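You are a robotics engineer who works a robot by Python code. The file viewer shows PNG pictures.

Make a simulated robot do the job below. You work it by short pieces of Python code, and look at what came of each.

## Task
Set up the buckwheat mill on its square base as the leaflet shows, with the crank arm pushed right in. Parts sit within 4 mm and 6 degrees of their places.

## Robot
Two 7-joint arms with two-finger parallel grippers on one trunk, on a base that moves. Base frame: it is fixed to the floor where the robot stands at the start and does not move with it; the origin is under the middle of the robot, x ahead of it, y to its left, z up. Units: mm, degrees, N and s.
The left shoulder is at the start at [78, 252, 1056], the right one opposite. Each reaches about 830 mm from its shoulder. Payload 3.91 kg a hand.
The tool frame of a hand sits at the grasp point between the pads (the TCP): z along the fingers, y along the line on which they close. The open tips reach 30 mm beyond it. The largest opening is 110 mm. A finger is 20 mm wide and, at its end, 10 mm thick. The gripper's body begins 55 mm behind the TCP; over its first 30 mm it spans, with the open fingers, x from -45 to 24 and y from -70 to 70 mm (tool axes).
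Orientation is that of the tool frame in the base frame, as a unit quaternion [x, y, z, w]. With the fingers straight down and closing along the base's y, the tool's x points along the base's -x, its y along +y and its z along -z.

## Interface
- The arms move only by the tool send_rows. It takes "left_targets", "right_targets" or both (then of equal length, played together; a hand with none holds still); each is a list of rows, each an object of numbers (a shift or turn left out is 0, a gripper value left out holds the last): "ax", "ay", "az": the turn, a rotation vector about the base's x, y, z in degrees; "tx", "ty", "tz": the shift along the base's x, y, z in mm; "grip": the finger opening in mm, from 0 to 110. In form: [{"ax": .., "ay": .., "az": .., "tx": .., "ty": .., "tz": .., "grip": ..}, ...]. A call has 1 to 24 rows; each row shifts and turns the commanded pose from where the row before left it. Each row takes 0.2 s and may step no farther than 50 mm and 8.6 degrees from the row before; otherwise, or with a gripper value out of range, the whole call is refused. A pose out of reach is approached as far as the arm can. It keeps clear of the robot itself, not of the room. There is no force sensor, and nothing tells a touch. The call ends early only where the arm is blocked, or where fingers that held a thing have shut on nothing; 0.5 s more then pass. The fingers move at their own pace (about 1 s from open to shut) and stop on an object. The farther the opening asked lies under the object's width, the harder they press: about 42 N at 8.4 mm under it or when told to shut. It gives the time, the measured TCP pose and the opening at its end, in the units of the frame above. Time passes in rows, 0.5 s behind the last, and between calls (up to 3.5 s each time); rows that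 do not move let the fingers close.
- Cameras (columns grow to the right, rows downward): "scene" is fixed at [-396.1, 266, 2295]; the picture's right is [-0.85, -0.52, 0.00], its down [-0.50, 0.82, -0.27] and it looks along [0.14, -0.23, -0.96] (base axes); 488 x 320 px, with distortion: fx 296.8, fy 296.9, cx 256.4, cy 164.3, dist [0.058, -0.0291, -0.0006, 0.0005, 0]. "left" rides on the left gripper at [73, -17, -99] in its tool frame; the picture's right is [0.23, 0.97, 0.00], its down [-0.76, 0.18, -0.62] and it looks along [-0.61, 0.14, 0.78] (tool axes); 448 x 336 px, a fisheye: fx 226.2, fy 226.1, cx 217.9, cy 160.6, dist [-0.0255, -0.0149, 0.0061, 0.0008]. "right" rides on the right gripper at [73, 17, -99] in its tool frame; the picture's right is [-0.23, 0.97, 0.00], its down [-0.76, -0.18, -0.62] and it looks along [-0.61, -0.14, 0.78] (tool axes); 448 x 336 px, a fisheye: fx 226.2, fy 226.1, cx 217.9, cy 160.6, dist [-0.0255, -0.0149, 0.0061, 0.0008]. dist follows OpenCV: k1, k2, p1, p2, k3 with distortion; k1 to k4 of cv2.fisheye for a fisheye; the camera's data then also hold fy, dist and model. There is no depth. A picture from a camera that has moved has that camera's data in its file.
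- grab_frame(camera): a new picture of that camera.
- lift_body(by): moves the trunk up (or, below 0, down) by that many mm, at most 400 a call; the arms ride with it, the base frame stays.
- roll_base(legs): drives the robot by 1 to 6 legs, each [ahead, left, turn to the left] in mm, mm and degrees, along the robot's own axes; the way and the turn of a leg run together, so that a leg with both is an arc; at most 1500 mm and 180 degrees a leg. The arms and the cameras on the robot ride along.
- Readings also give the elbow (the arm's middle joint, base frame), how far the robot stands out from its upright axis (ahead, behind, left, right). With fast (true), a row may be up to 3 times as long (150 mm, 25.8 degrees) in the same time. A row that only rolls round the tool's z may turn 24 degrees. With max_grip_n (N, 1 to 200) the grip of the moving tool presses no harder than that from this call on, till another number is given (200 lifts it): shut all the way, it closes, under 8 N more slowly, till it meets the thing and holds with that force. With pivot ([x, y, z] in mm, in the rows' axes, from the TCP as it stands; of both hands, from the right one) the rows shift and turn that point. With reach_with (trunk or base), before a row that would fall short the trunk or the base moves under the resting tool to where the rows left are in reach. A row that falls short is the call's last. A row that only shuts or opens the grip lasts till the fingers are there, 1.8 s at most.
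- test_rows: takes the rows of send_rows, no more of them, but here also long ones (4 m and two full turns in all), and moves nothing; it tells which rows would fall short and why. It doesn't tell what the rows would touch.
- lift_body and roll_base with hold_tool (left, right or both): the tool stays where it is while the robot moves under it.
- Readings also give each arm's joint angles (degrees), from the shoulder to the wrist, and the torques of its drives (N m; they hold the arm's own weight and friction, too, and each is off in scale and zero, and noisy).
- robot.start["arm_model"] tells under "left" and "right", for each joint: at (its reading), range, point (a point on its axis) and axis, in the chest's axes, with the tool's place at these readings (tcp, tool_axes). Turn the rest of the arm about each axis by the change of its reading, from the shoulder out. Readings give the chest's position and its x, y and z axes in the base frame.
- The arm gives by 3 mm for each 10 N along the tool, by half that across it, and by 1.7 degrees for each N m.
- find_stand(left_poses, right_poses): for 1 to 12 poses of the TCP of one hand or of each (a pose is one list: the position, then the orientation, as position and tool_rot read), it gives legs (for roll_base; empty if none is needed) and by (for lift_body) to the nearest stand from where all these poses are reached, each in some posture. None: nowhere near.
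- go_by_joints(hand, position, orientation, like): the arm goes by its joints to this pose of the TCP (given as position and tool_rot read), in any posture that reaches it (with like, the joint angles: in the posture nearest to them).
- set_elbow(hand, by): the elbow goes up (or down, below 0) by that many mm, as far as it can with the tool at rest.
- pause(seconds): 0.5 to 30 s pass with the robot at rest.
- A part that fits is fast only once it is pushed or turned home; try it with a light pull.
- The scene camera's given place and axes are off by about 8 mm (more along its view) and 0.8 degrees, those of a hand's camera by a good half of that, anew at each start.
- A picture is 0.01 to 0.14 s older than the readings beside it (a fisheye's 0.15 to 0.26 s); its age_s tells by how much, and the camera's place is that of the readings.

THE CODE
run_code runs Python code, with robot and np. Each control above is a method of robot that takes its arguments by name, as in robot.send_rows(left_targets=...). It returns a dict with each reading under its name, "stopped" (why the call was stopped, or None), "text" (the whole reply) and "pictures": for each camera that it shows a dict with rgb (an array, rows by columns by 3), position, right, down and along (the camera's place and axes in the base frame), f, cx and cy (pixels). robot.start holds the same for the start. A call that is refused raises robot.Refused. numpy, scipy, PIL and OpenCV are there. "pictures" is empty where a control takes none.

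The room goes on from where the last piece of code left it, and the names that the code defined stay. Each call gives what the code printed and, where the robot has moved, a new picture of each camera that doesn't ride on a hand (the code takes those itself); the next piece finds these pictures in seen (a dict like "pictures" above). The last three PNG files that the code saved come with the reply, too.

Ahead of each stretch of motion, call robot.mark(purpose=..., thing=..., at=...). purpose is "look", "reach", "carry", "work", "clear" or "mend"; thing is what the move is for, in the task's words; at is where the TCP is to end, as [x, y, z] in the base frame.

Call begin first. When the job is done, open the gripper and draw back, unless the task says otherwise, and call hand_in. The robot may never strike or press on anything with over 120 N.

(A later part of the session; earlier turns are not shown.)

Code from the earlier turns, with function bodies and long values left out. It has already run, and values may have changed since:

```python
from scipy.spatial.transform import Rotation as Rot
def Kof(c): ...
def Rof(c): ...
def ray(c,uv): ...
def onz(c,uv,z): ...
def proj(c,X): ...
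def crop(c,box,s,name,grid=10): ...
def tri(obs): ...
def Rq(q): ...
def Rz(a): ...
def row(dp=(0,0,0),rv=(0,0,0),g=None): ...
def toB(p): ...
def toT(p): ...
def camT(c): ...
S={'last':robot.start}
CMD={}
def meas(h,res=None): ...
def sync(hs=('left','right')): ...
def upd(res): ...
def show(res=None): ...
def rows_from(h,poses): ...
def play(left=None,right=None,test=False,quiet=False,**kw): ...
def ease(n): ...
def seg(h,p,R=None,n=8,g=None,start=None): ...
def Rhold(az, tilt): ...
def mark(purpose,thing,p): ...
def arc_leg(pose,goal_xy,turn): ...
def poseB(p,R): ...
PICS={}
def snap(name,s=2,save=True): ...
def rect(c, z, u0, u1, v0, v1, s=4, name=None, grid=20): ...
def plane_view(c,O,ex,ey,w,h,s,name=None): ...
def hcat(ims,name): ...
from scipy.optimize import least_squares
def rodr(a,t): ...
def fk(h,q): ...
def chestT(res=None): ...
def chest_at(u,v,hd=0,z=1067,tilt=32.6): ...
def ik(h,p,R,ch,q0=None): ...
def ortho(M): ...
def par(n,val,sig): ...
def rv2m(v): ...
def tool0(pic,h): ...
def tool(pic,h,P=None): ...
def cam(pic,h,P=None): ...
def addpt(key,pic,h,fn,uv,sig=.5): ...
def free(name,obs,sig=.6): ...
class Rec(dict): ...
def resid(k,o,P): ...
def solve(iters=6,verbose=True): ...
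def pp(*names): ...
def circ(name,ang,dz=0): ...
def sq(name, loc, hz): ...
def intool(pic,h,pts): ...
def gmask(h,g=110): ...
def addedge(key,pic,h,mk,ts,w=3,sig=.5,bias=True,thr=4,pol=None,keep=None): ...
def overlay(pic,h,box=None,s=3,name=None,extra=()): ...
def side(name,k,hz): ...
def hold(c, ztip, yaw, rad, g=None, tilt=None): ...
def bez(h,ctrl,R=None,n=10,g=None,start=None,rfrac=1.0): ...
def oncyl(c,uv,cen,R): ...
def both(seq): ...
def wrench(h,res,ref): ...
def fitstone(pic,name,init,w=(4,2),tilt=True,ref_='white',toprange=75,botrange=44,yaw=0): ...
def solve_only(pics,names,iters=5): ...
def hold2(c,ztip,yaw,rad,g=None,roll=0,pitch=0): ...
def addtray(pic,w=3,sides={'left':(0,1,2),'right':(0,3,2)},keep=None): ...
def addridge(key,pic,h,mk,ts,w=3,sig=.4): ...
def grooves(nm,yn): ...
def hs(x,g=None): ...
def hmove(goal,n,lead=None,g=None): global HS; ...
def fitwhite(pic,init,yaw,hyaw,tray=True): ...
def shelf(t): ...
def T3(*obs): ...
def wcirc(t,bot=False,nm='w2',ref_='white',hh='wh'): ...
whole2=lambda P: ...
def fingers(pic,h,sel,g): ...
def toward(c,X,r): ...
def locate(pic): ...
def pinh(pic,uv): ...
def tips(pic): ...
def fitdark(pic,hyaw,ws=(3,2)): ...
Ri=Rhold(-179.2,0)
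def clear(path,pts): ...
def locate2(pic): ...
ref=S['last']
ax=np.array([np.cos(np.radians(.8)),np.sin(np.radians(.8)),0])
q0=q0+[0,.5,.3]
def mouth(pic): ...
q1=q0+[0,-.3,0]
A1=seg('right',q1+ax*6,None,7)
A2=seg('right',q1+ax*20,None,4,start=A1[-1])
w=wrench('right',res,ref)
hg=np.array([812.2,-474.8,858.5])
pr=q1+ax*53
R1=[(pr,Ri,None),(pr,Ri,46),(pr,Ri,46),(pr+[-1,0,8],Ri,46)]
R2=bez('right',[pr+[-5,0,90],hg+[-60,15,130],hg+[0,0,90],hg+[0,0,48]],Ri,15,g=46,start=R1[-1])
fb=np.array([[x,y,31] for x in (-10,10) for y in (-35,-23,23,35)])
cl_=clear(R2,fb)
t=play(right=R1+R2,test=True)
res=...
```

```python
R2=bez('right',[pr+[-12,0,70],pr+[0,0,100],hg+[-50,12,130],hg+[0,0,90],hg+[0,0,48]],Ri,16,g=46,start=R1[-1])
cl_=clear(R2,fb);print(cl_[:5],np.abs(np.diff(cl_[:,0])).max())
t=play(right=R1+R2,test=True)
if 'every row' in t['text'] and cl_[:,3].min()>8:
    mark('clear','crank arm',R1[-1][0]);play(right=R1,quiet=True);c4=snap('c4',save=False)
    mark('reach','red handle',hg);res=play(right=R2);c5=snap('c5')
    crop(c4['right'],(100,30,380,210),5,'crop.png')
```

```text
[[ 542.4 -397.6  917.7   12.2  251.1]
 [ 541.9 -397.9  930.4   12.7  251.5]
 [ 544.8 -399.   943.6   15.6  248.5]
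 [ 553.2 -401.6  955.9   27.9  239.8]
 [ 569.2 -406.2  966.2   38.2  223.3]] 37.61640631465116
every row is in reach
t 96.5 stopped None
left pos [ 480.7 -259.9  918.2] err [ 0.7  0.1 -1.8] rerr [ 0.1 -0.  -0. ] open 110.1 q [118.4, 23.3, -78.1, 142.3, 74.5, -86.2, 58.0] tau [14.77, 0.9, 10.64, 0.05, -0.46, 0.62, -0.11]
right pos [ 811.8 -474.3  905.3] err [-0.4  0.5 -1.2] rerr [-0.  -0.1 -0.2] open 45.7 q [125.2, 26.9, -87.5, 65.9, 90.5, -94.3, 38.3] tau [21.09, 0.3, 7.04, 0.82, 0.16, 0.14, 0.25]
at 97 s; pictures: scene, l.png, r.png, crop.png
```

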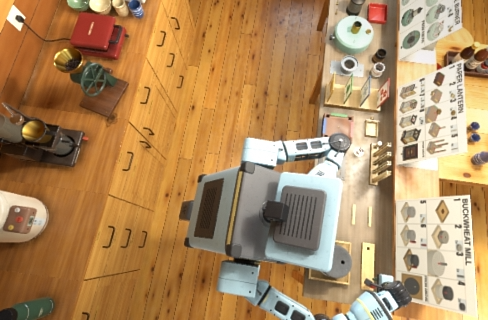

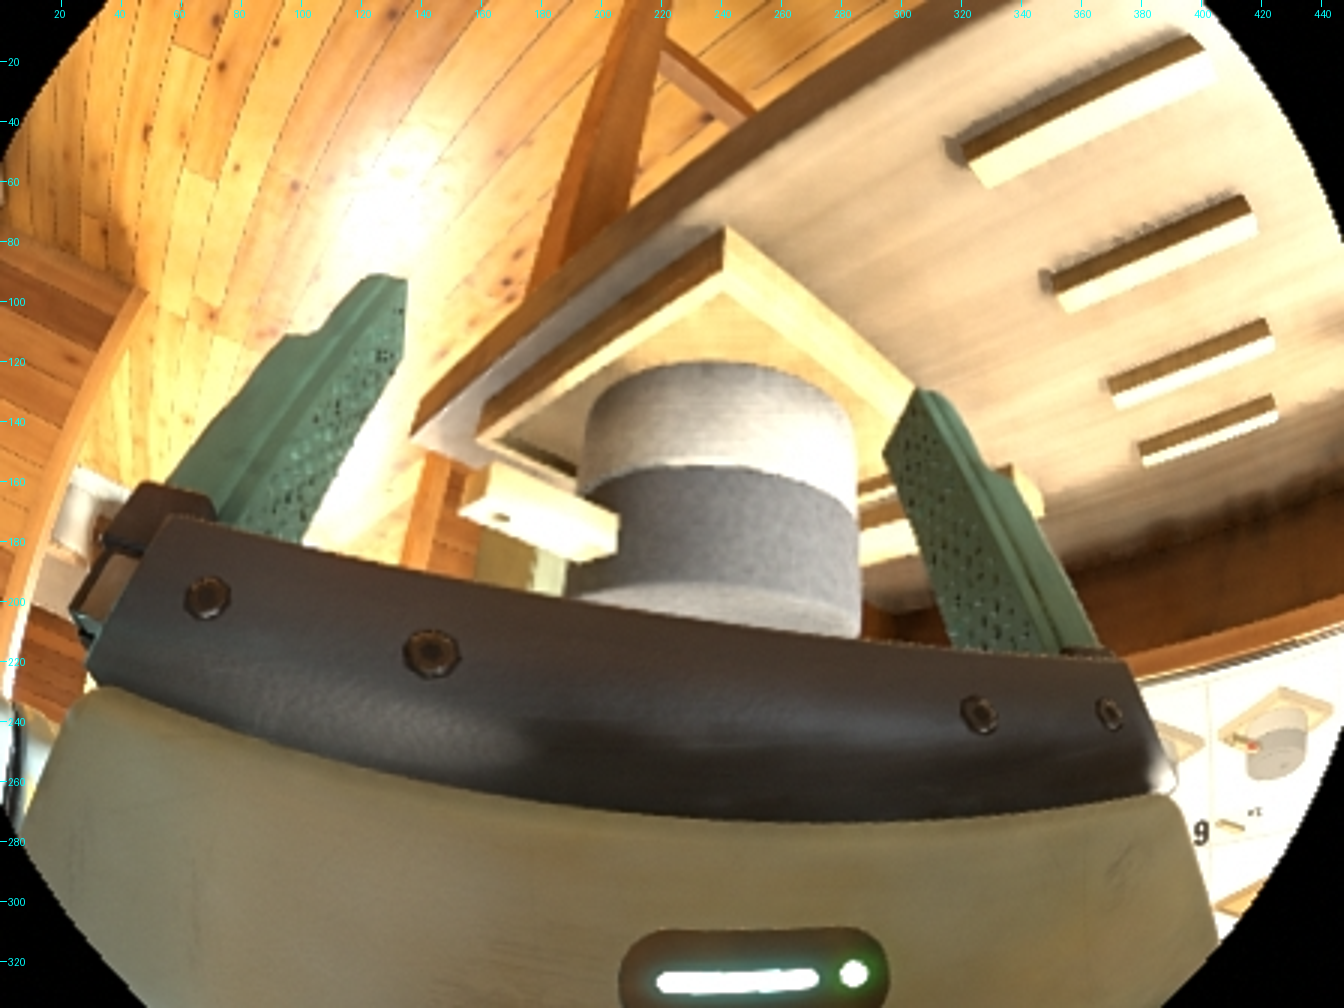

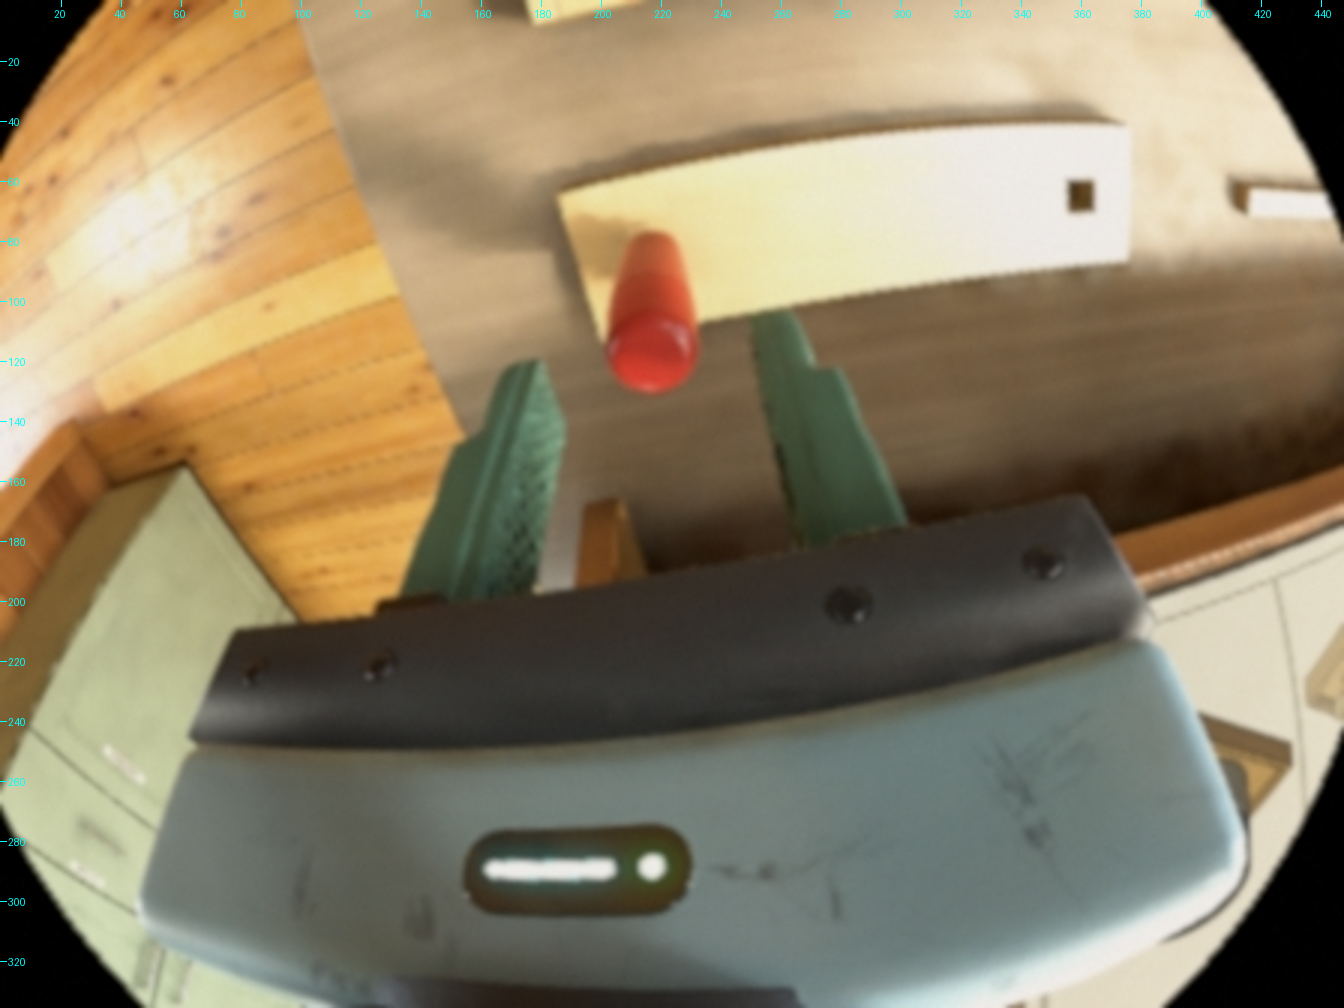

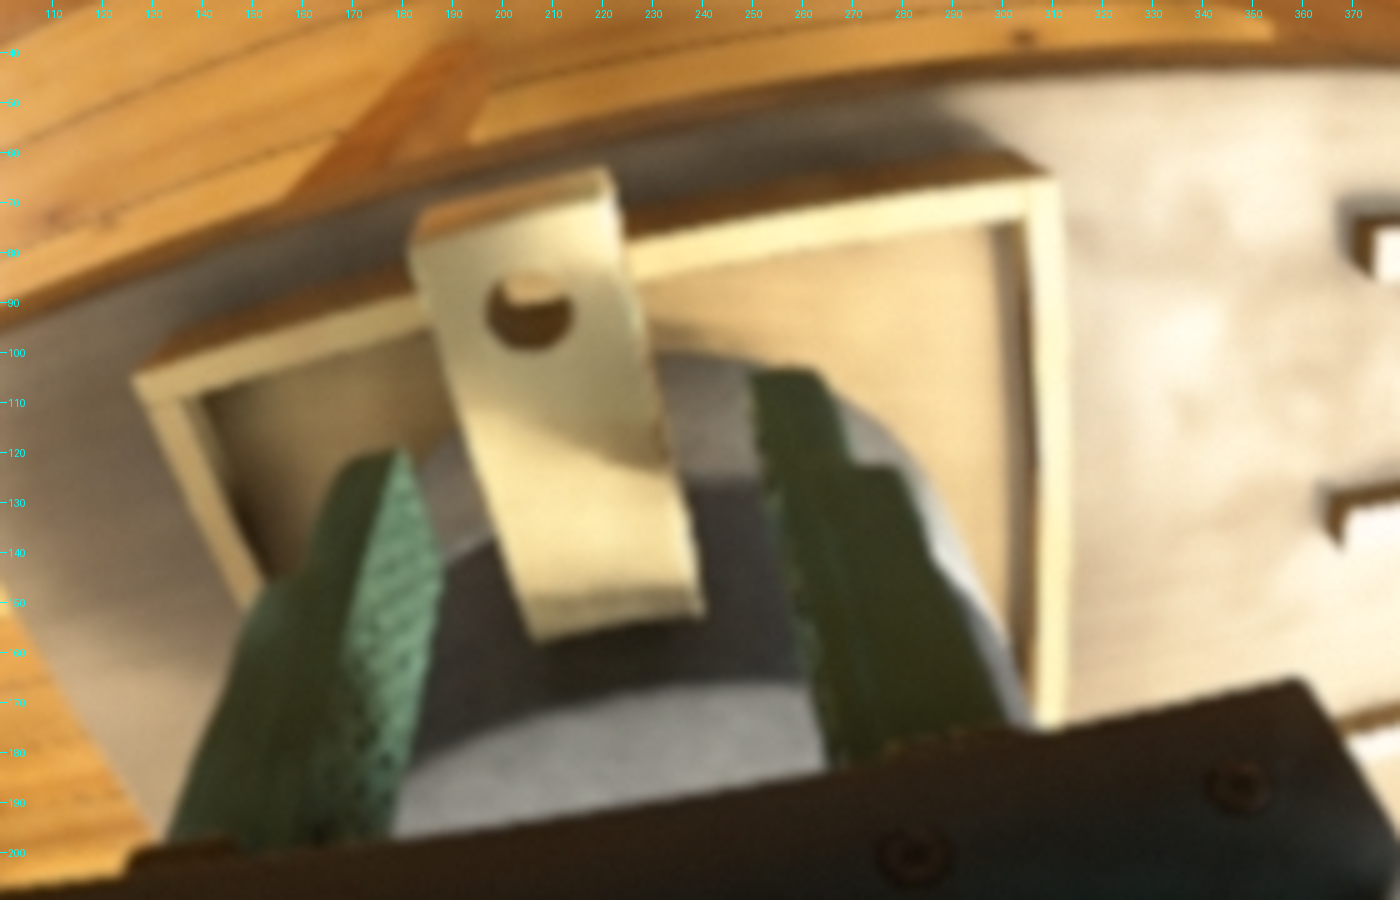

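```python
locate2('c4')
hcat([crop(c4['left'],(145,150,215,195),12,None,5),crop(c5['left'],(145,150,215,195),12,None,5)],'crop.png')
im=c4['left']['rgb'].astype(float).mean(2);sub=im[169:177,161:173];w=np.clip(np.percentile(sub,60)-sub,0,None);yy,xx=np.mgrid[169:177,161:173];hl=((w*xx).sum()/w.sum(),(w*yy).sum()/w.sum());print(hl)
CH,e=T3(('c4','right',(205.4,91.8)),('c4','left',hl));print('crank hole',CH,e,onz(cam('c4','right'),[(205.4,91.8),(222,154)],881.3))
ht=onz(cam('c5','right'),(216.5,118),867);print('handle top',ht,tool('c5','right')[0])
if abs(ht[0]-hg[0])<3 and abs(ht[1]-hg[1])<3 and abs(CH[0]-517.7)<2:
    hg[:2]=(ht[:2]+hg[:2])/2
    res=play(right=seg('right',hg,Ri,6,g=38)+[(hg,Ri,0),(hg,Ri,0)]);c6=snap('c6',save=False)
    hh=np.array([CH[0]+.3,CH[1],hg[2]+(881.5-792.7)+22])
    R3=bez('right',[hg+[0,0,60],hg+[0,0,130],[680,-470,1005],hh+[20,-25,35],hh+[0,0,18],hh],Ri,20)
    hb=np.array([[x,y,z] for x,y in ((9,0),(-9,0),(0,9),(0,-9)) for z in (66,80)]);cl_=clear(R3,hb);print(cl_[:,:4])
    t=play(right=R3,test=True)
    if 17<res['right_opening']<24 and 'every row' in t['text'] and cl_[:,3].min()>10:
        mark('carry','red handle',hh-[0,0,22]);res=play(right=R3);c7=snap('c7',save=False);locate2('c7')
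        crop(c7['left'],(135,140,215,200),15,'l.png',5);overlay('c7','right',(130,50,330,210),6,'r.png')
```

```text
d_c4_left [-0.3, 0.46, -0.37, 0.05, 0.02, 0.01] +- [0.43, 0.43, 0.47, 0.09, 0.09, 0.08]
d_c4_right [-0.52, -0.26, -0.81, -0.02, 0.04, -0.01] +- [0.34, 0.28, 0.5, 0.09, 0.1, 0.08]
right tool [ 544.1 -397.1  905.5] x axis [-0.9999, -0.01, 0.0015] y [-0.01, 0.9999, -0.0052]
(np.float64(165.114901060457), np.float64(173.1121679239095))
crank hole [ 516.6 -397.9  882.9] [0.4, 0.4] [[ 516.8 -398.2  881.3]
 [ 565.2 -398.2  881.3]]
handle top [ 810.5 -474.7  867. ] [ 811.5 -474.7  904.7]
t 98.8 stopped None
left pos [ 480.6 -259.9  918.2] err [ 0.6  0.1 -1.8] rerr [ 0.1 -0.  -0. ] open 110.1 q [118.3, 23.3, -78.1, 142.3, 74.5, -86.2, 58.0] tau [15.12, 0.39, 10.68, 0.05, -0.46, 0.59, -0.1]
right pos [ 811.3 -474.4  857.1] err [-0.   0.4 -1.4] rerr [-0.1 -0.1 -0.2] open 22.0 q [120.6, 27.2, -87.9, 66.4, 87.8, -90.4, 38.5] tau [21.21, -0.15, 6.8, 1.08, 0.27, 0.08, 0.25]
[[ 811.3 -474.8  868.9  117.7]
 [ 810.7 -474.7  881.8  117.2]
 [ 808.7 -474.6  896.8  115.3]
 [ 804.  -474.2  913.   110.9]
 [ 795.2 -473.4  929.5  102.7]
 [ 781.3 -471.8  945.3   89.5]
 [ 761.6 -469.1  959.7   71. ]
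 [ 736.3 -465.1  971.9   47.6]
 [ 706.4 -459.6  981.5   21. ]
 [ 673.8 -452.7  988.4   11.4]
 [ 640.5 -444.7  992.5   15.5]
 [ 609.  -435.9  994.1   17.1]
 [ 581.  -427.1  993.7   16.7]
 [ 558.2 -418.8  991.6   14.6]
 [ 541.  -411.6  988.3   12.8]
 [ 529.3 -405.9  984.4   23.6]
 [ 522.2 -401.9  980.2   30.4]
 [ 518.6 -399.4  976.1   33.9]
 [ 517.2 -398.2  972.4   35.3]
 [ 516.9 -397.9  969.3   35.6]]
every row is in reach
t 103.2 stopped None
left pos [ 480.7 -259.9  918.2] err [ 0.7  0.1 -1.8] rerr [ 0.1 -0.  -0. ] open 110.1 q [118.1, 23.3, -78.3, 142.3, 74.2, -86.1, 58.0] tau [15.15, 0.6, 10.72, 0.05, -0.45, 0.6, -0.1]
right pos [ 517.1 -397.9  967.7] err [ 0.2 -0.  -1.6] rerr [-0.1 -0.1 -0.1] open 22.0 q [134.3, 38.5, -81.0, 132.3, 107.8, -95.7, 94.6] tau [13.27, 0.14, 6.33, -1.56, 0.21, 0.17, 0.13]
d_c7_left [-0.27, 0.49, -0.43, 0.05, 0.02, 0.0] +- [0.43, 0.43, 0.47, 0.09, 0.09, 0.08]
d_c7_right [-0.71, 0.17, 0.01, 0.01, 0.06, 0.01] +- [0.4, 0.34, 0.54, 0.09, 0.09, 0.08]
right tool [ 516.4 -398.4  968. ] x axis [-0.9999, -0.012, -0.0003] y [-0.012, 0.9999, -0.002]
at 103 s; pictures: scene, crop.png, l.png, r.png
```

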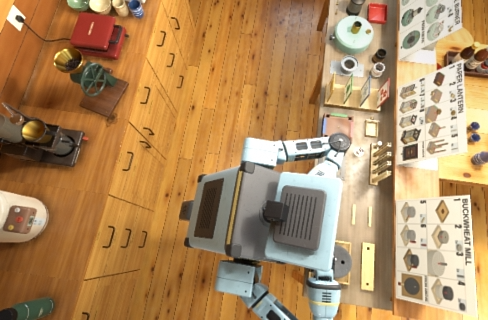

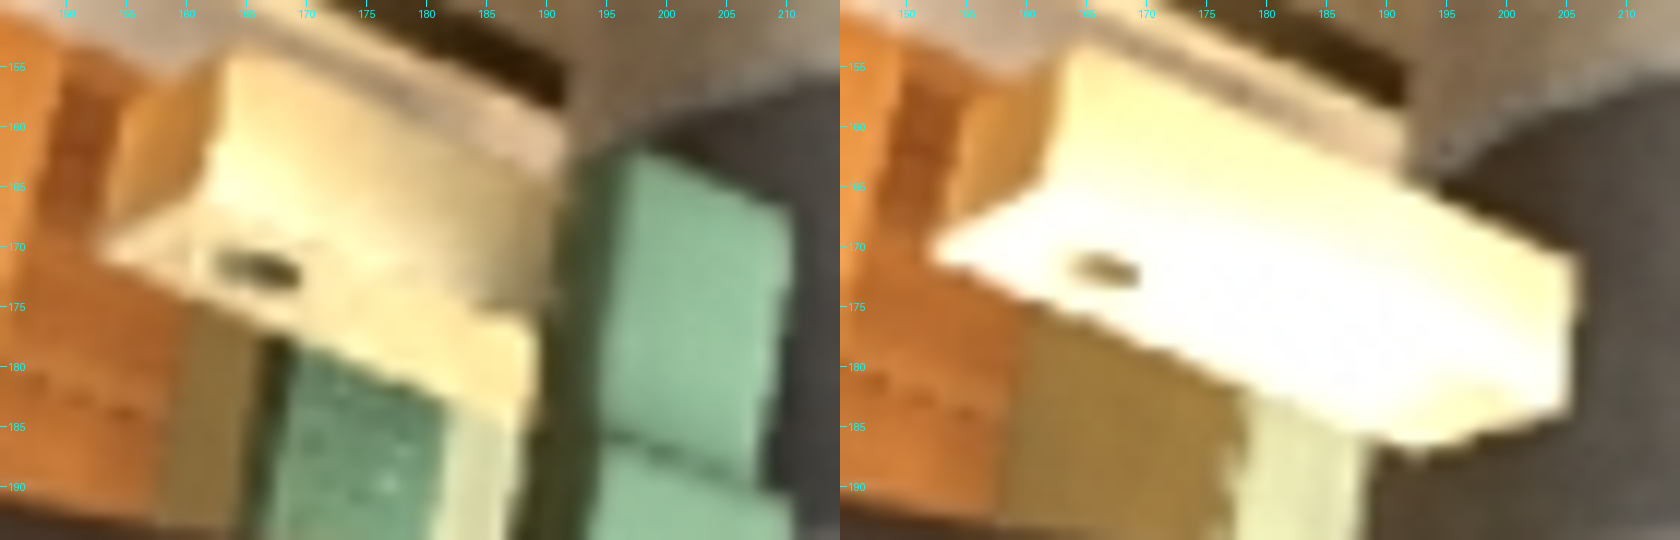

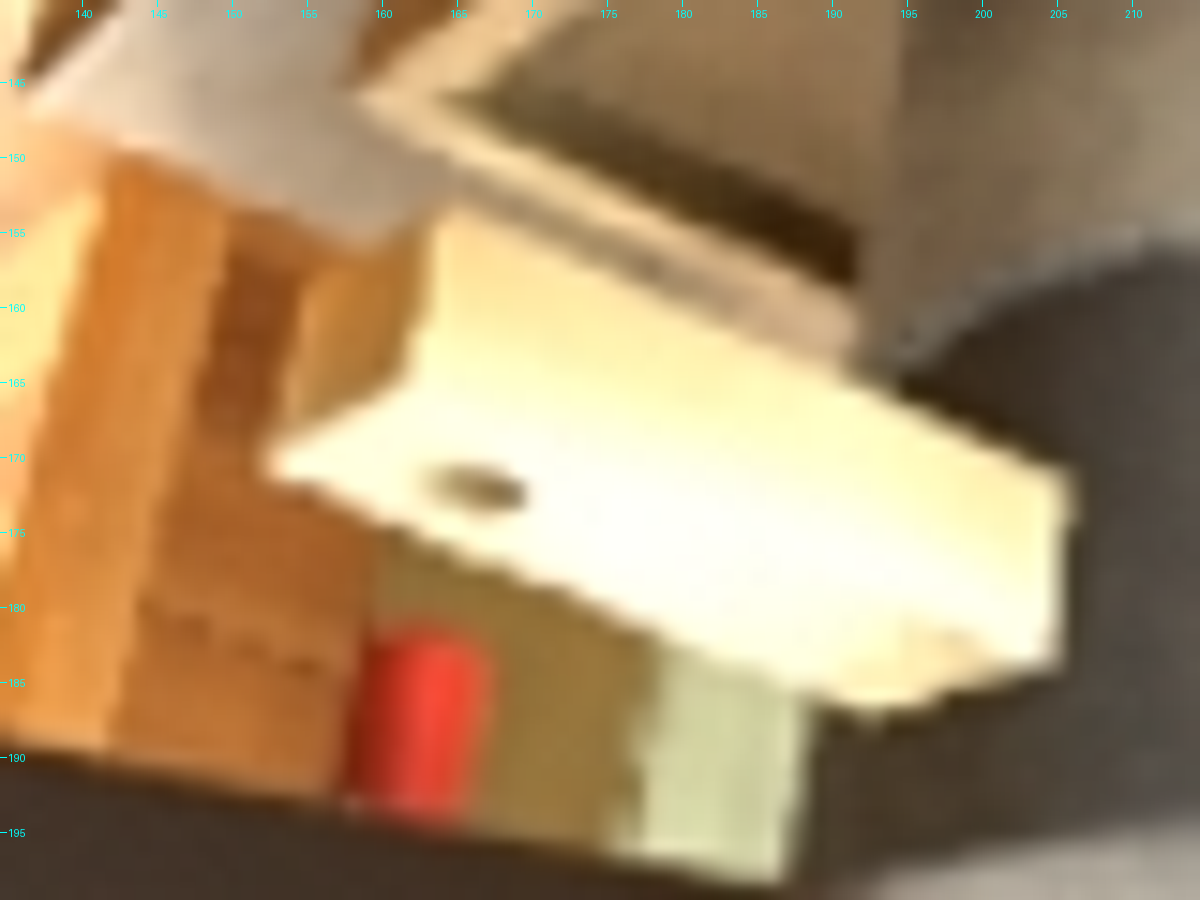

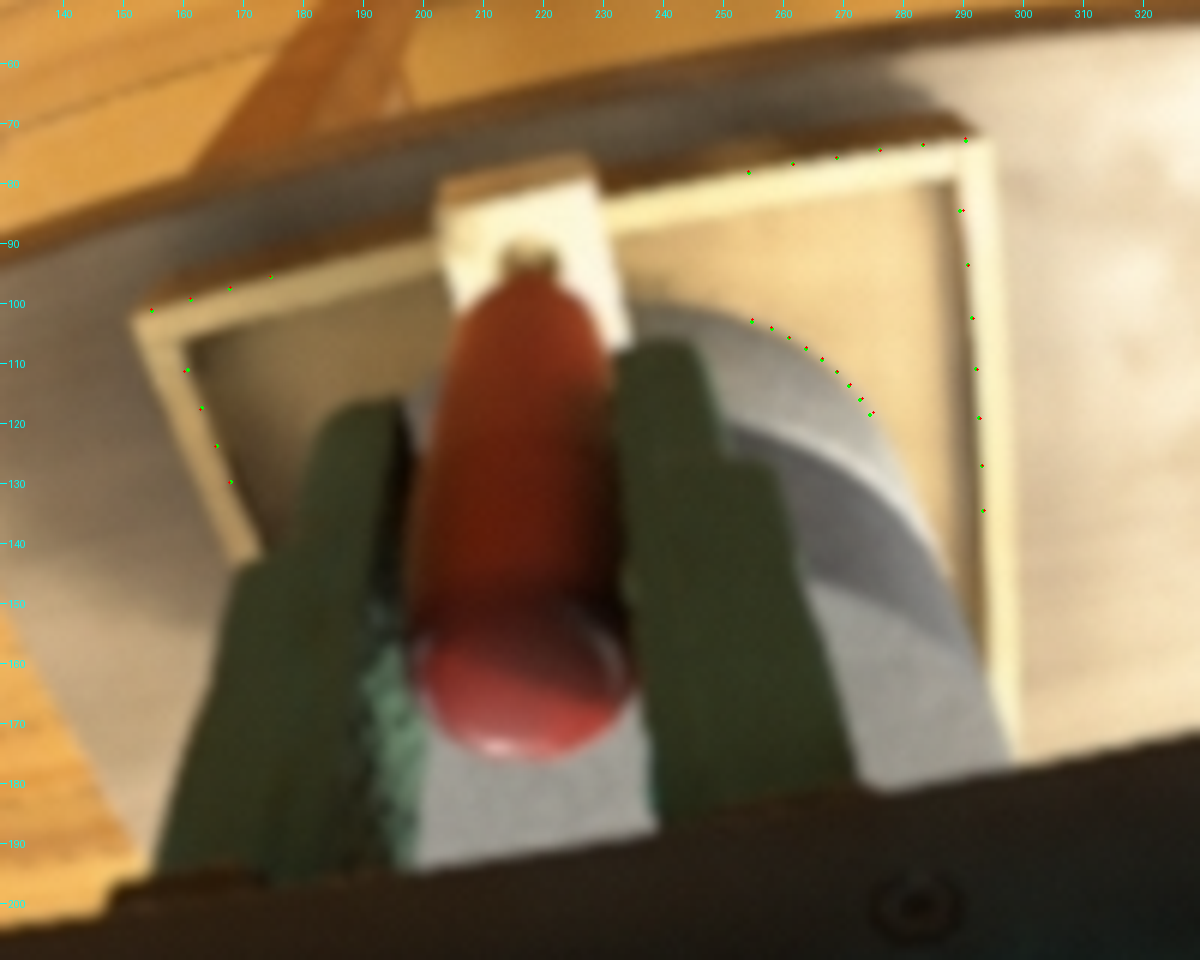

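```python
cl,cr=cam('c7','left'),cam('c7','right')
HL,e=T3(('c7','right',(217.8,93.3)),('c7','left',(165.7,172)));print('hole',HL,e)
s=least_squares(lambda X:np.r_[proj(cl,toward(cl,X,4))[0]-(163.4,181),proj(cr,toward(cr,X,4.5))[0]-(218,94.3)],[517,-398,893]);print('peg bottom',s.x,s.fun)
print(proj(cl,[HL,HL+[0,0,12],HL+[0,0,20]]),proj(cr,[HL,HL+[0,0,12],HL+[0,0,26],[516.4,-398.4,978.5]]))
ex=[np.array([HL+[4.9*np.cos(a),4.9*np.sin(a),z] for a in np.linspace(0,2*np.pi,25)]) for z in (0,13,22)]
hcat([overlay('c7','left',(150,165,180,200),24,None,ex),overlay('c7','right',(200,78,235,113),24,None,ex[:2])],'crop.png')
```

```text
hole [ 516.8 -397.6  881.2] [0.6, 0.6]
peg bottom [ 516.7 -397.6  893.9] [-0.1 -0.1  0.   0.1]
[[165.3 171.7]
 [163.3 181.5]
 [162.  188.2]] [[218.1  93.9]
 [218.1  99. ]
 [218.2 105.8]
 [216.9 162.1]]
at 103 s; pictures: crop.png
```

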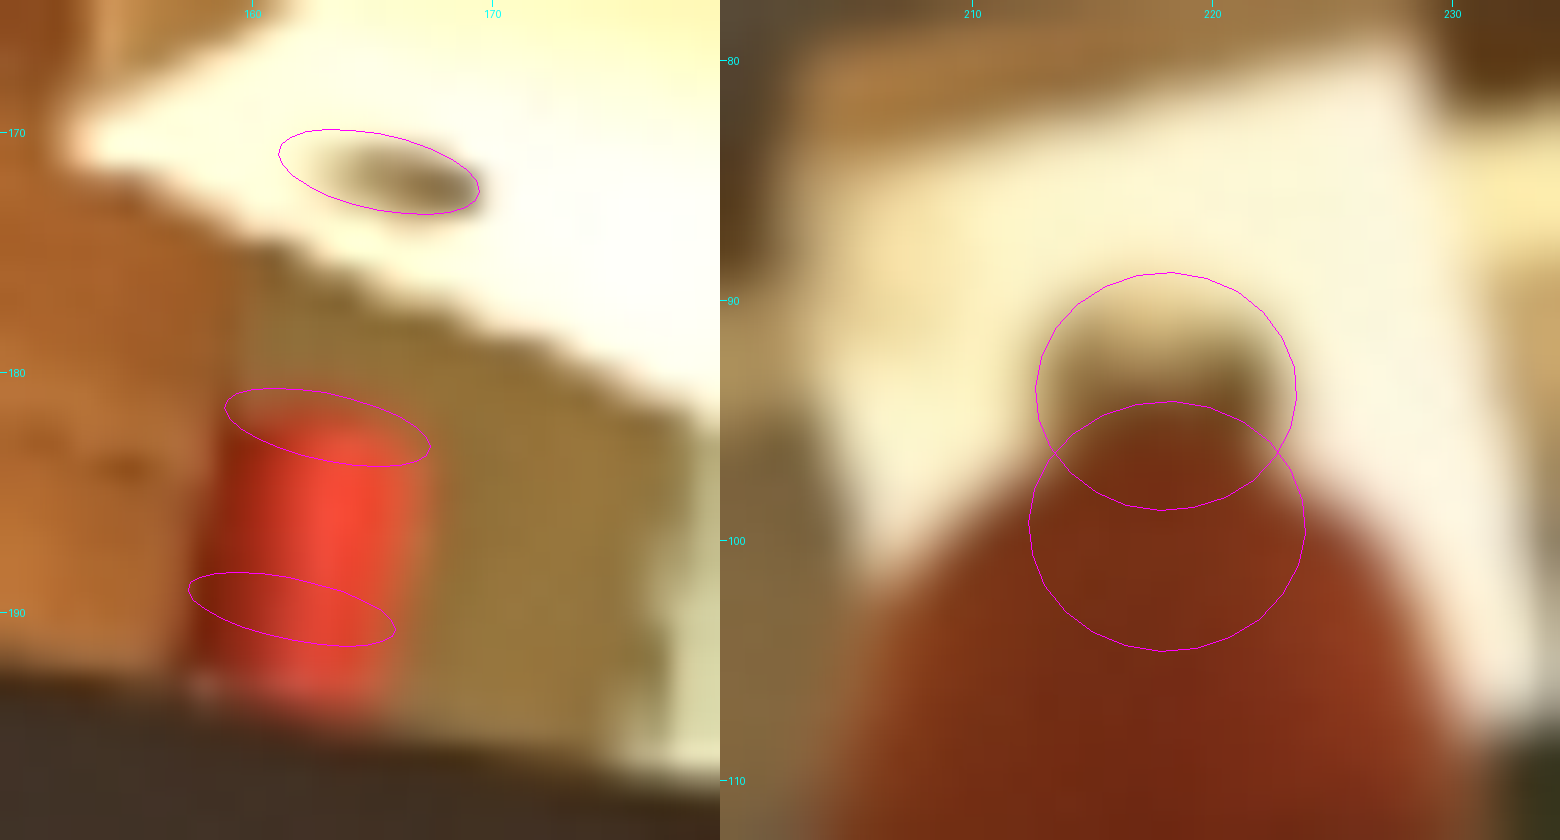

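```python
ref=S['last'];h0=CMD['right'][0].copy()
mark('work','red handle',h0-[0,0,28])
res=play(right=seg('right',h0+[0,0,-19],None,6));print(wrench('right',res,ref))
e=meas('right')[0]-CMD['right'][0]
if e[2]<1.8 and not res['stopped']:
    res=play(right=seg('right',h0+[.3,0,-29],None,4));print(wrench('right',res,ref))
d1=snap('d1',save=False);locate2('d1')
crop(d1['left'],(135,140,215,200),15,'l.png',5);overlay('d1','right',(130,50,330,210),6,'r.png');
```

```text
t 104.7 stopped None
left pos [ 480.7 -259.9  918.2] err [ 0.7  0.1 -1.8] rerr [ 0.1 -0.  -0. ] open 110.1 q [118.1, 23.3, -78.3, 142.3, 74.2, -86.1, 58.0] tau [15.14, 0.44, 10.78, 0.02, -0.46, 0.6, -0.08]
right pos [ 516.7 -397.9  950.3] err [-0.2 -0.   0. ] rerr [-0.  -0.1 -0.2] open 22.0 q [132.2, 38.7, -82.6, 133.4, 104.7, -94.5, 95.1] tau [13.09, 0.26, 6.35, -0.8, 0.17, 0.18, 0.21]
[-2.3 -1.1 -1.   0.2 -0.5 -0.1]
t 105.7 stopped None
left pos [ 480.6 -259.9  918.3] err [ 0.6  0.1 -1.7] rerr [ 0.1 -0.  -0. ] open 110.1 q [118.1, 23.3, -78.3, 142.3, 74.2, -86.1, 58.0] tau [14.88, 0.55, 10.59, 0.08, -0.49, 0.61, -0.1]
right pos [ 516.7 -398.2  940.6] err [-0.5 -0.3  0.3] rerr [-0.1 -0.1 -0.2] open 22.0 q [131.1, 38.8, -83.4, 133.9, 103.1, -94.0, 95.2] tau [12.9, 0.04, 5.58, -0.43, 0.23, 0.11, 0.23]
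[-3.2 -0.8 -2.9  0.1 -0.6 -0.1]
d_d1_left [-0.28, 0.47, -0.44, 0.05, 0.02, 0.01] +- [0.43, 0.43, 0.47, 0.09, 0.09, 0.08]
d_d1_right [-0.2, -0.06, 0.13, -0.0, 0.01, -0.01] +- [0.38, 0.32, 0.52, 0.09, 0.09, 0.08]
right tool [ 516.5 -398.4  940.5] x axis [-0.9999, -0.0112, -0.0014] y [-0.0112, 0.9999, -0.0023]
at 106 s; pictures: scene, l.png, r.png
```

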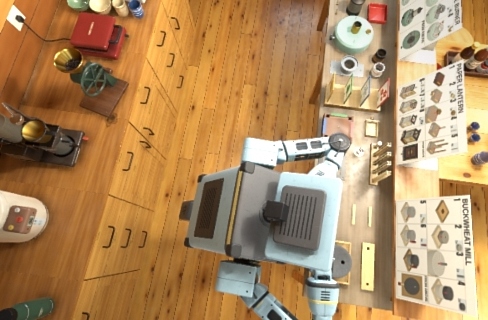

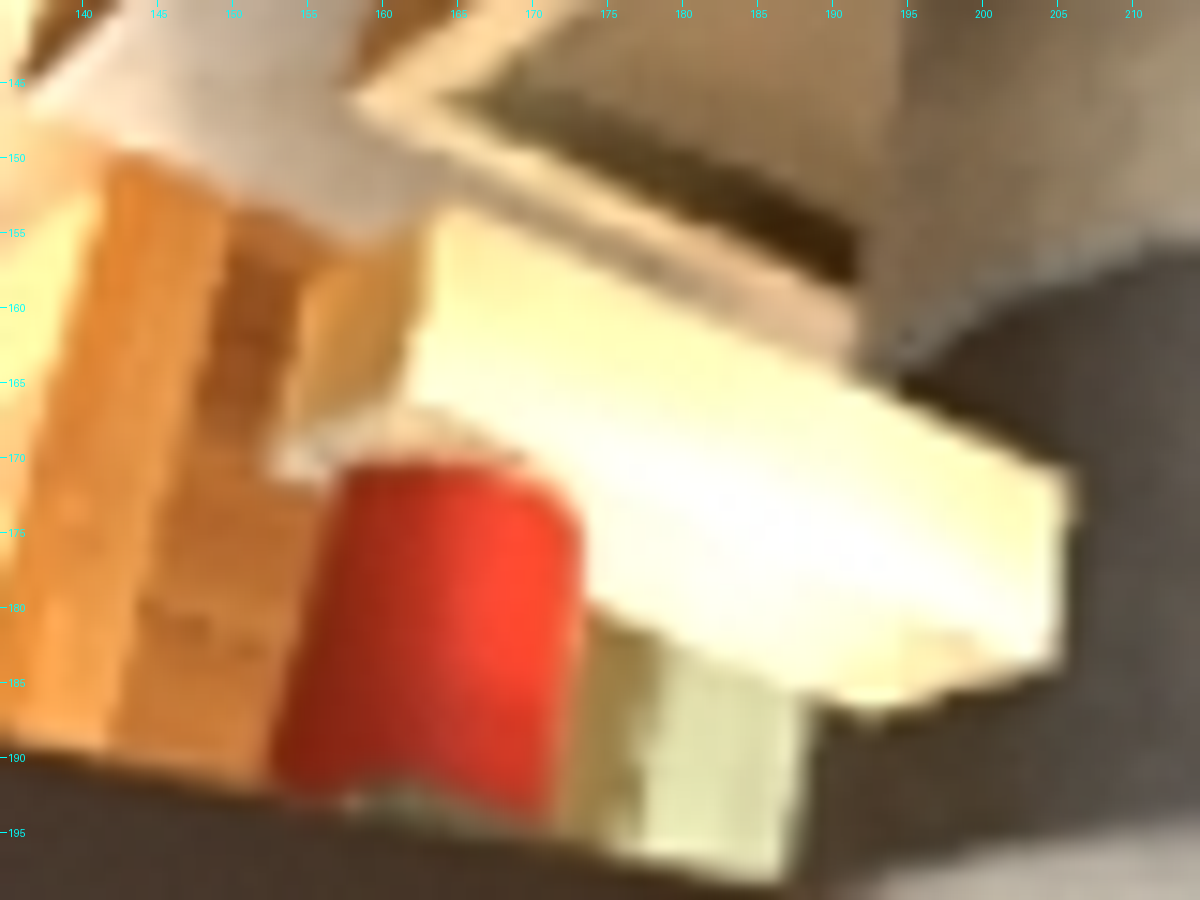

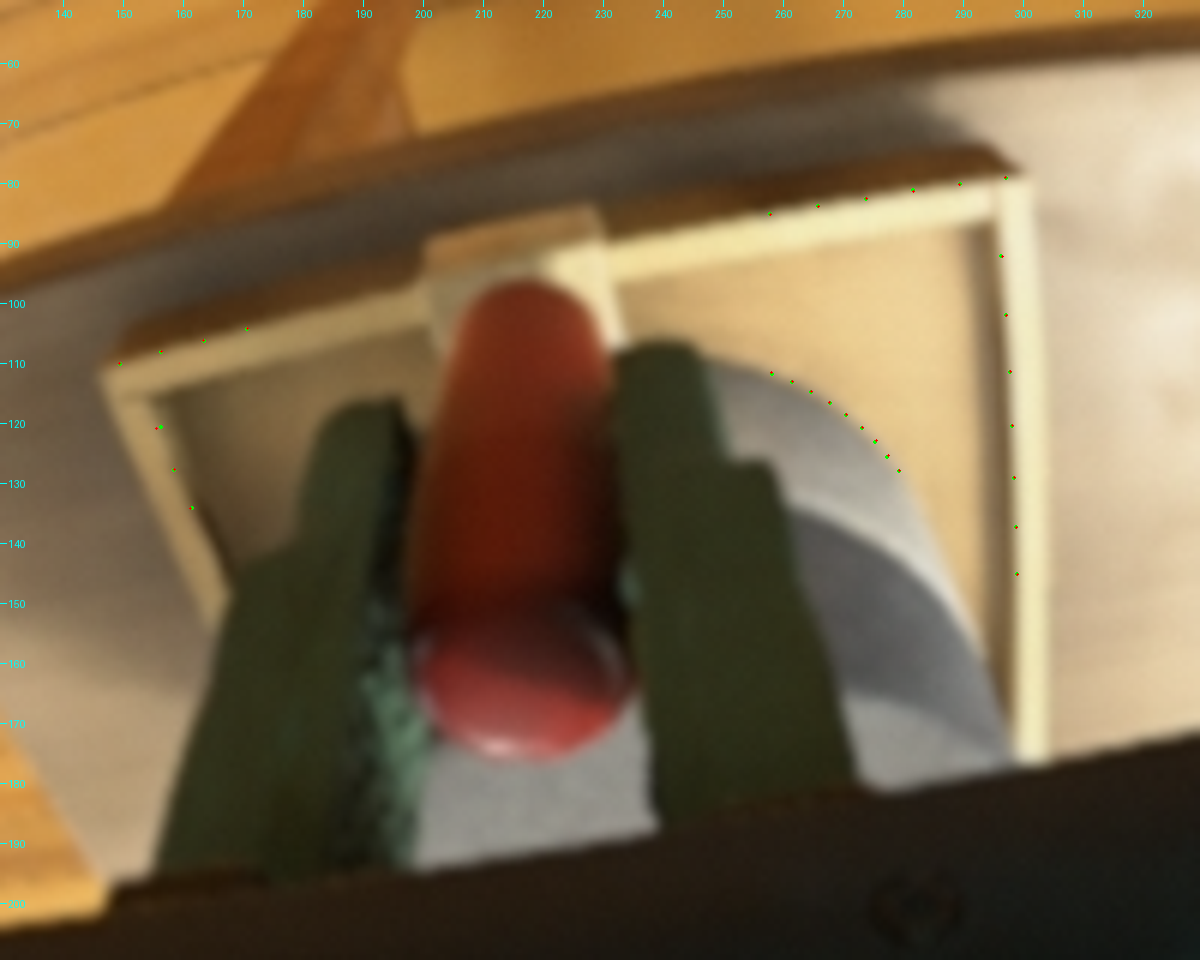

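```python
res=play(right=bez('right',[h0+[2,0,-29.5],h0+[2,0,-35.5]],None,4));print(wrench('right',res,ref))
d2=snap('d2',save=False);locate2('d2')
crop(d2['left'],(135,140,215,200),15,'l.png',5);overlay('d2','right',(130,50,330,210),6,'r.png');
```

```text
t 106.6 stopped None
left pos [ 479.  -259.1  919.7] err [-1.   0.9 -0.3] rerr [ 0.1 -0.  -0.1] open 110.1 q [118.1, 23.3, -78.4, 142.3, 74.2, -86.1, 58.0] tau [14.56, 0.63, 10.6, 0.12, -0.51, 0.6, -0.1]
right pos [ 516.9 -397.8  940.2] err [-2.   0.1  6.4] rerr [-0.3  0.2 -0.3] open 22.0 q [130.9, 38.6, -83.4, 133.4, 103.0, -94.1, 94.9] tau [8.39, -0.59, 2.13, -1.17, -0.96, 0.39, 0.22]
[  3.1   2.8 -19.5  -0.2  -0.5  -0.1]
d_d2_left [-0.13, 0.56, -0.29, 0.05, 0.01, 0.02] +- [0.43, 0.43, 0.47, 0.09, 0.09, 0.08]
d_d2_right [-0.26, 0.21, 0.08, 0.0, 0.02, 0.03] +- [0.38, 0.32, 0.52, 0.09, 0.09, 0.08]
right tool [ 516.9 -398.1  939.5] x axis [-0.9999, -0.01, 0.0016] y [-0.01, 0.9999, -0.0039]
at 107 s; pictures: scene, l.png, r.png
```

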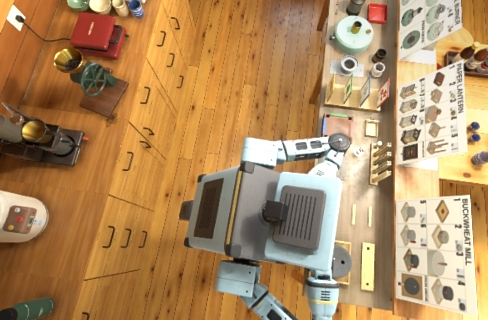

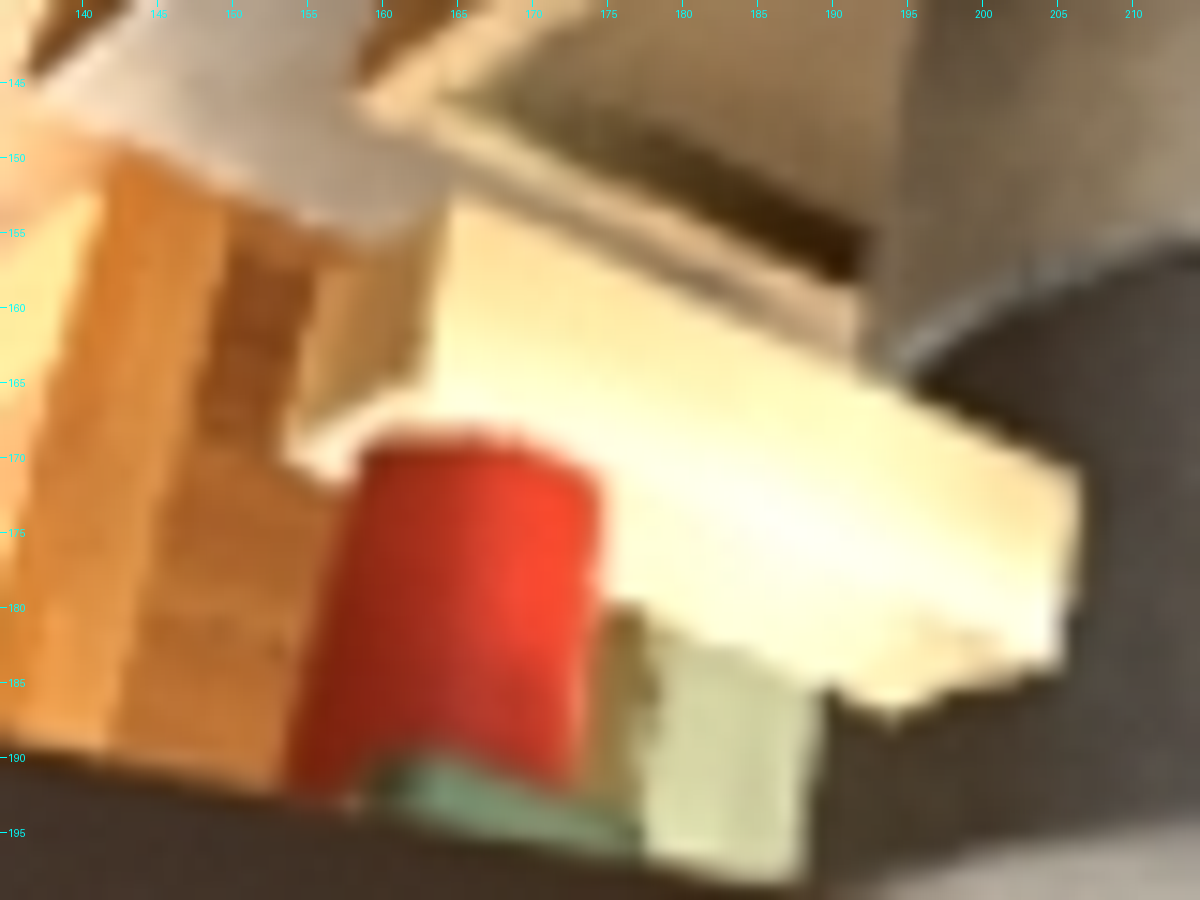

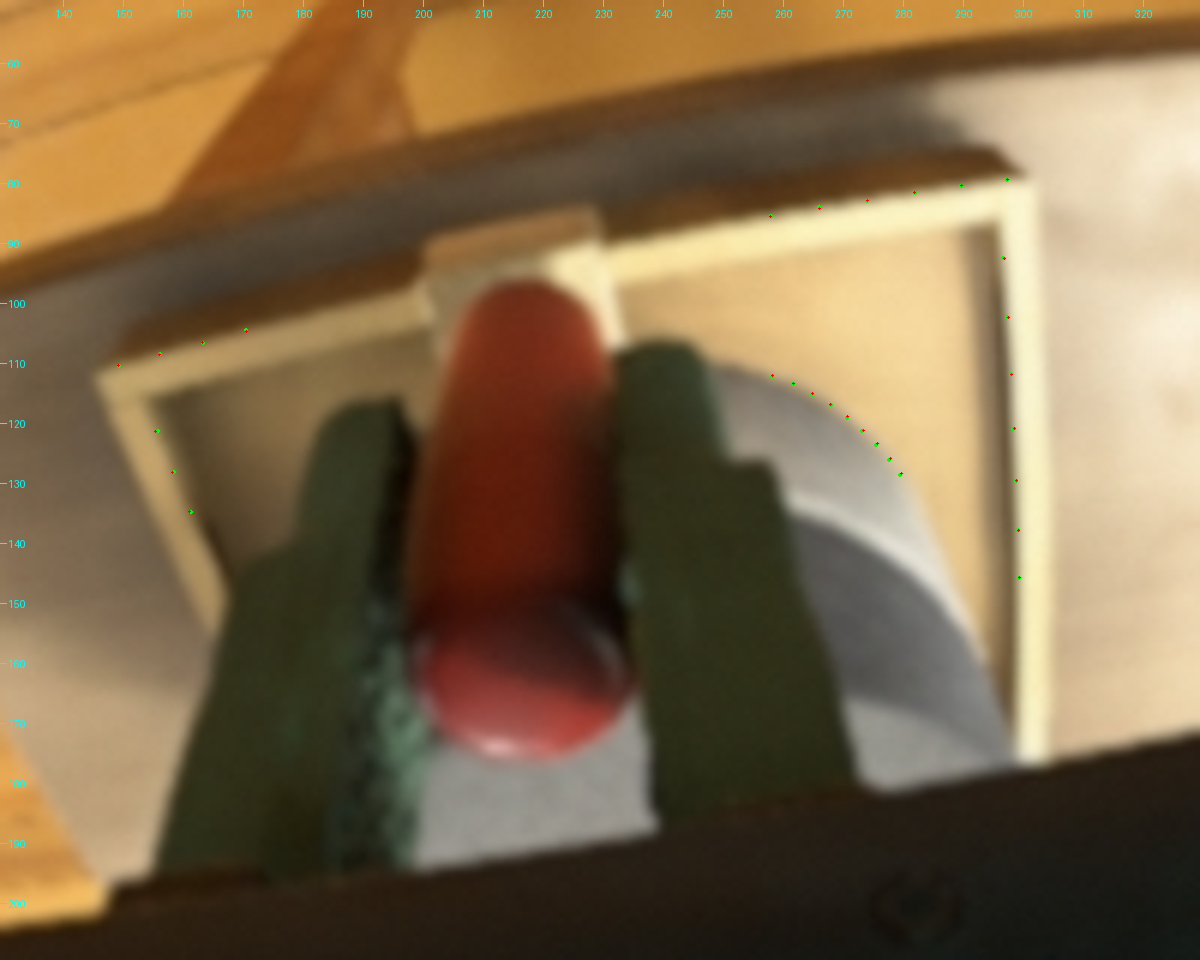

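```python
res=play(right=seg('right',h0+[2,0,-27],None,4));print(wrench('right',res,ref))
d3=snap('d3',save=False);locate2('d3')
hcat([crop(PICS[k]['left'],(145,145,215,200),11,None,5) for k in ('d2','d3')],'l.png')
```

```text
t 107.7 stopped None
left pos [ 480.6 -259.2  919.8] err [ 0.6  0.8 -0.2] rerr [ 0.1 -0.  -0. ] open 110.1 q [118.2, 23.3, -78.3, 142.3, 74.3, -86.1, 58.0] tau [15.54, 0.14, 10.52, 0.03, -0.48, 0.59, -0.09]
right pos [ 517.6 -398.4  941.4] err [-1.3 -0.5 -0.9] rerr [-0.1  0.1 -0.1] open 22.0 q [131.0, 38.7, -83.2, 133.4, 103.4, -94.2, 94.9] tau [14.06, 0.31, 6.75, -1.76, -0.33, 0.11, 0.12]
[ 0.9 -0.2  0.7  0.  -0.4  0. ]
d_d3_left [-0.67, 0.26, -0.48, 0.04, 0.04, -0.02] +- [0.43, 0.43, 0.47, 0.09, 0.09, 0.08]
d_d3_right [-0.26, 0.19, -0.18, 0.01, 0.03, 0.01] +- [0.38, 0.32, 0.52, 0.09, 0.09, 0.08]
right tool [ 516.8 -398.4  941.1] x axis [-0.9999, -0.0121, 0.0034] y [-0.0122, 0.9999, -0.0012]
at 108 s; pictures: scene, l.png
```

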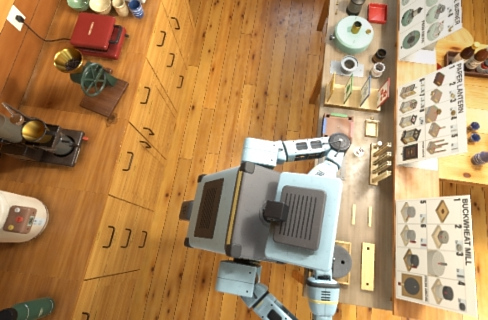

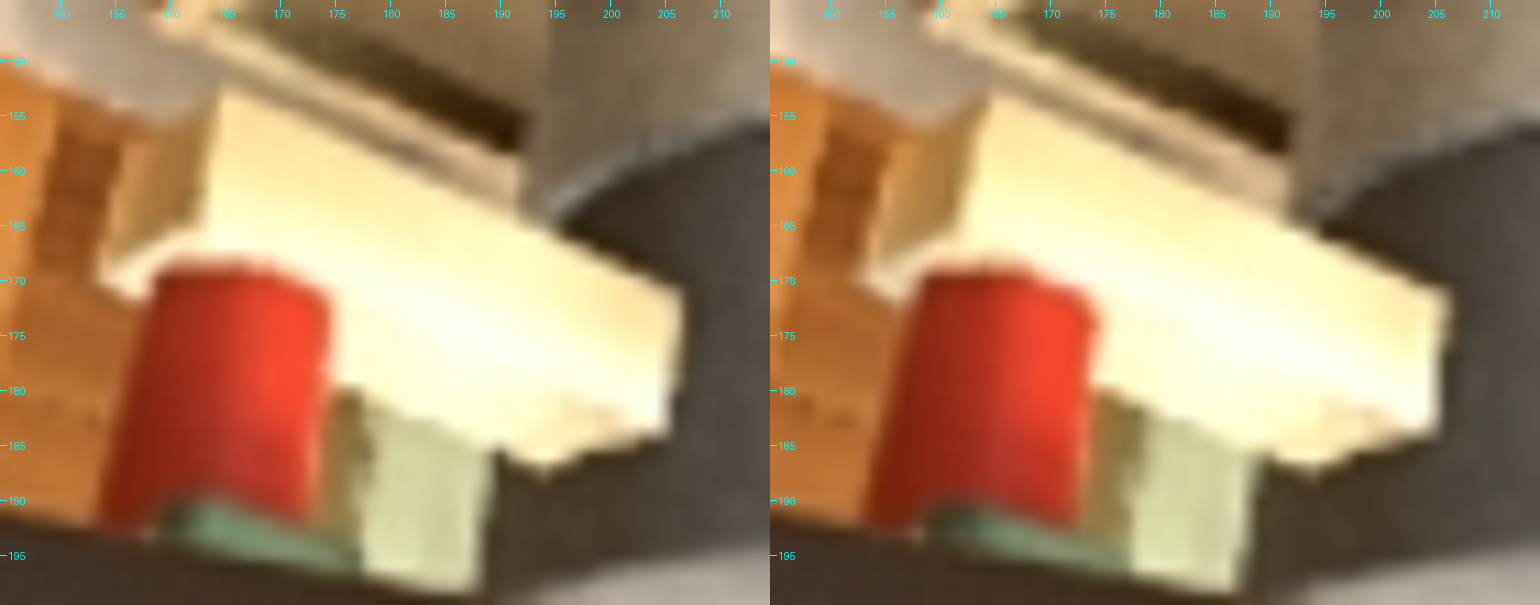

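```python
pe=h0+[2,0,-30.5]
R4=[(pe,Ri,None),(pe,Ri,50),(pe+[-1,0,0],Ri,60),(pe+[-1.5,0,6],Ri,70)]
fin=np.array([490,-480,1030.])
R5=bez('right',[pe+[-1.5,0,70],pe+[-1.5,0,105],fin],None,11,g=110,start=R4[-1])
Rf=Rhold(-150,12);rv=(Rf*Ri.inv()).as_rotvec()
R5=[(p,Rot.from_rotvec(rv*np.clip((i-2)/8,0,1))*Ri,g) for i,(p,R,g) in enumerate(R5)]
L5=[(CMD['left'][0],CMD['left'][1],None)]*4+seg('left',[480,-235,960],None,11)
t=play(L5,R4+R5,test=True)
if 'every row' in t['text']:
    mark('clear','red handle',fin);res=play(L5,R4+R5);e1=snap('e1')
```

```text
right hand would fall short: row 12, 13 (row 12: the arm would meet the robot's body; short by 15.0 mm and 4.0 degrees; another posture of the arm reaches the last pose; with reach_with the robot looks for a place from which the rows are in reach)
at 108 s; pictures: scene
```

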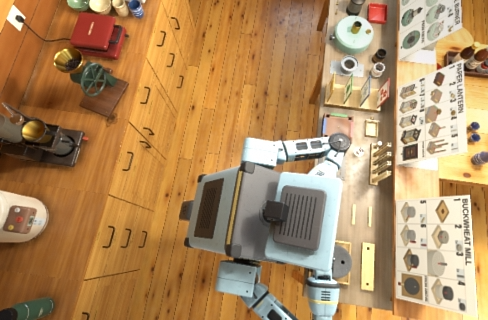

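```python
fin=np.array([545,-490,1030.])
R5=bez('right',[pe+[-1.5,0,70],pe+[-1.5,0,105],fin],None,11,g=110,start=R4[-1])
Rf=Rhold(-130,5);rv=(Rf*Ri.inv()).as_rotvec()
R5=[(p,Rot.from_rotvec(rv*np.clip((i-2)/8,0,1))*Ri,g) for i,(p,R,g) in enumerate(R5)]
print(np.array([x[0] for x in R5]))
t=play(L5,R4+R5,test=True)
if 'every row' in t['text']:
    mark('clear','red handle',fin);res=play(L5,R4+R5);e1=snap('e1')
```

```text
[[ 517.4 -397.9  955.5]
 [ 517.5 -398.1  969. ]
 [ 517.7 -399.   983.8]
 [ 518.4 -401.3  998.2]
 [ 519.8 -405.9 1011.1]
 [ 522.2 -413.8 1021.3]
 [ 525.6 -425.3 1028.3]
 [ 530.1 -440.3 1032.1]
 [ 535.3 -457.6 1033. ]
 [ 540.5 -475.1 1031.9]
 [ 545.  -490.  1030. ]]
every row is in reach
t 111.5 stopped None
left pos [ 480.1 -234.8  959.7] err [ 0.1  0.2 -0.3] rerr [ 0.1 -0.  -0.1] open 110.1 q [122.0, 27.8, -71.2, 143.7, 84.1, -87.4, 55.6] tau [14.83, 0.2, 10.02, -1.02, -0.49, 0.62, -0.05]
right pos [ 544.8 -490.1 1029.9] err [-0.2 -0.1 -0.1] rerr [ 0.  -0.2  0. ] open 110.0 q [134.8, 55.8, -70.4, 128.7, 112.4, -103.6, 27.5] tau [11.7, -0.32, 6.26, -1.8, 0.23, 0.13, 0.15]
at 111 s; pictures: scene, l.png, r.png
```

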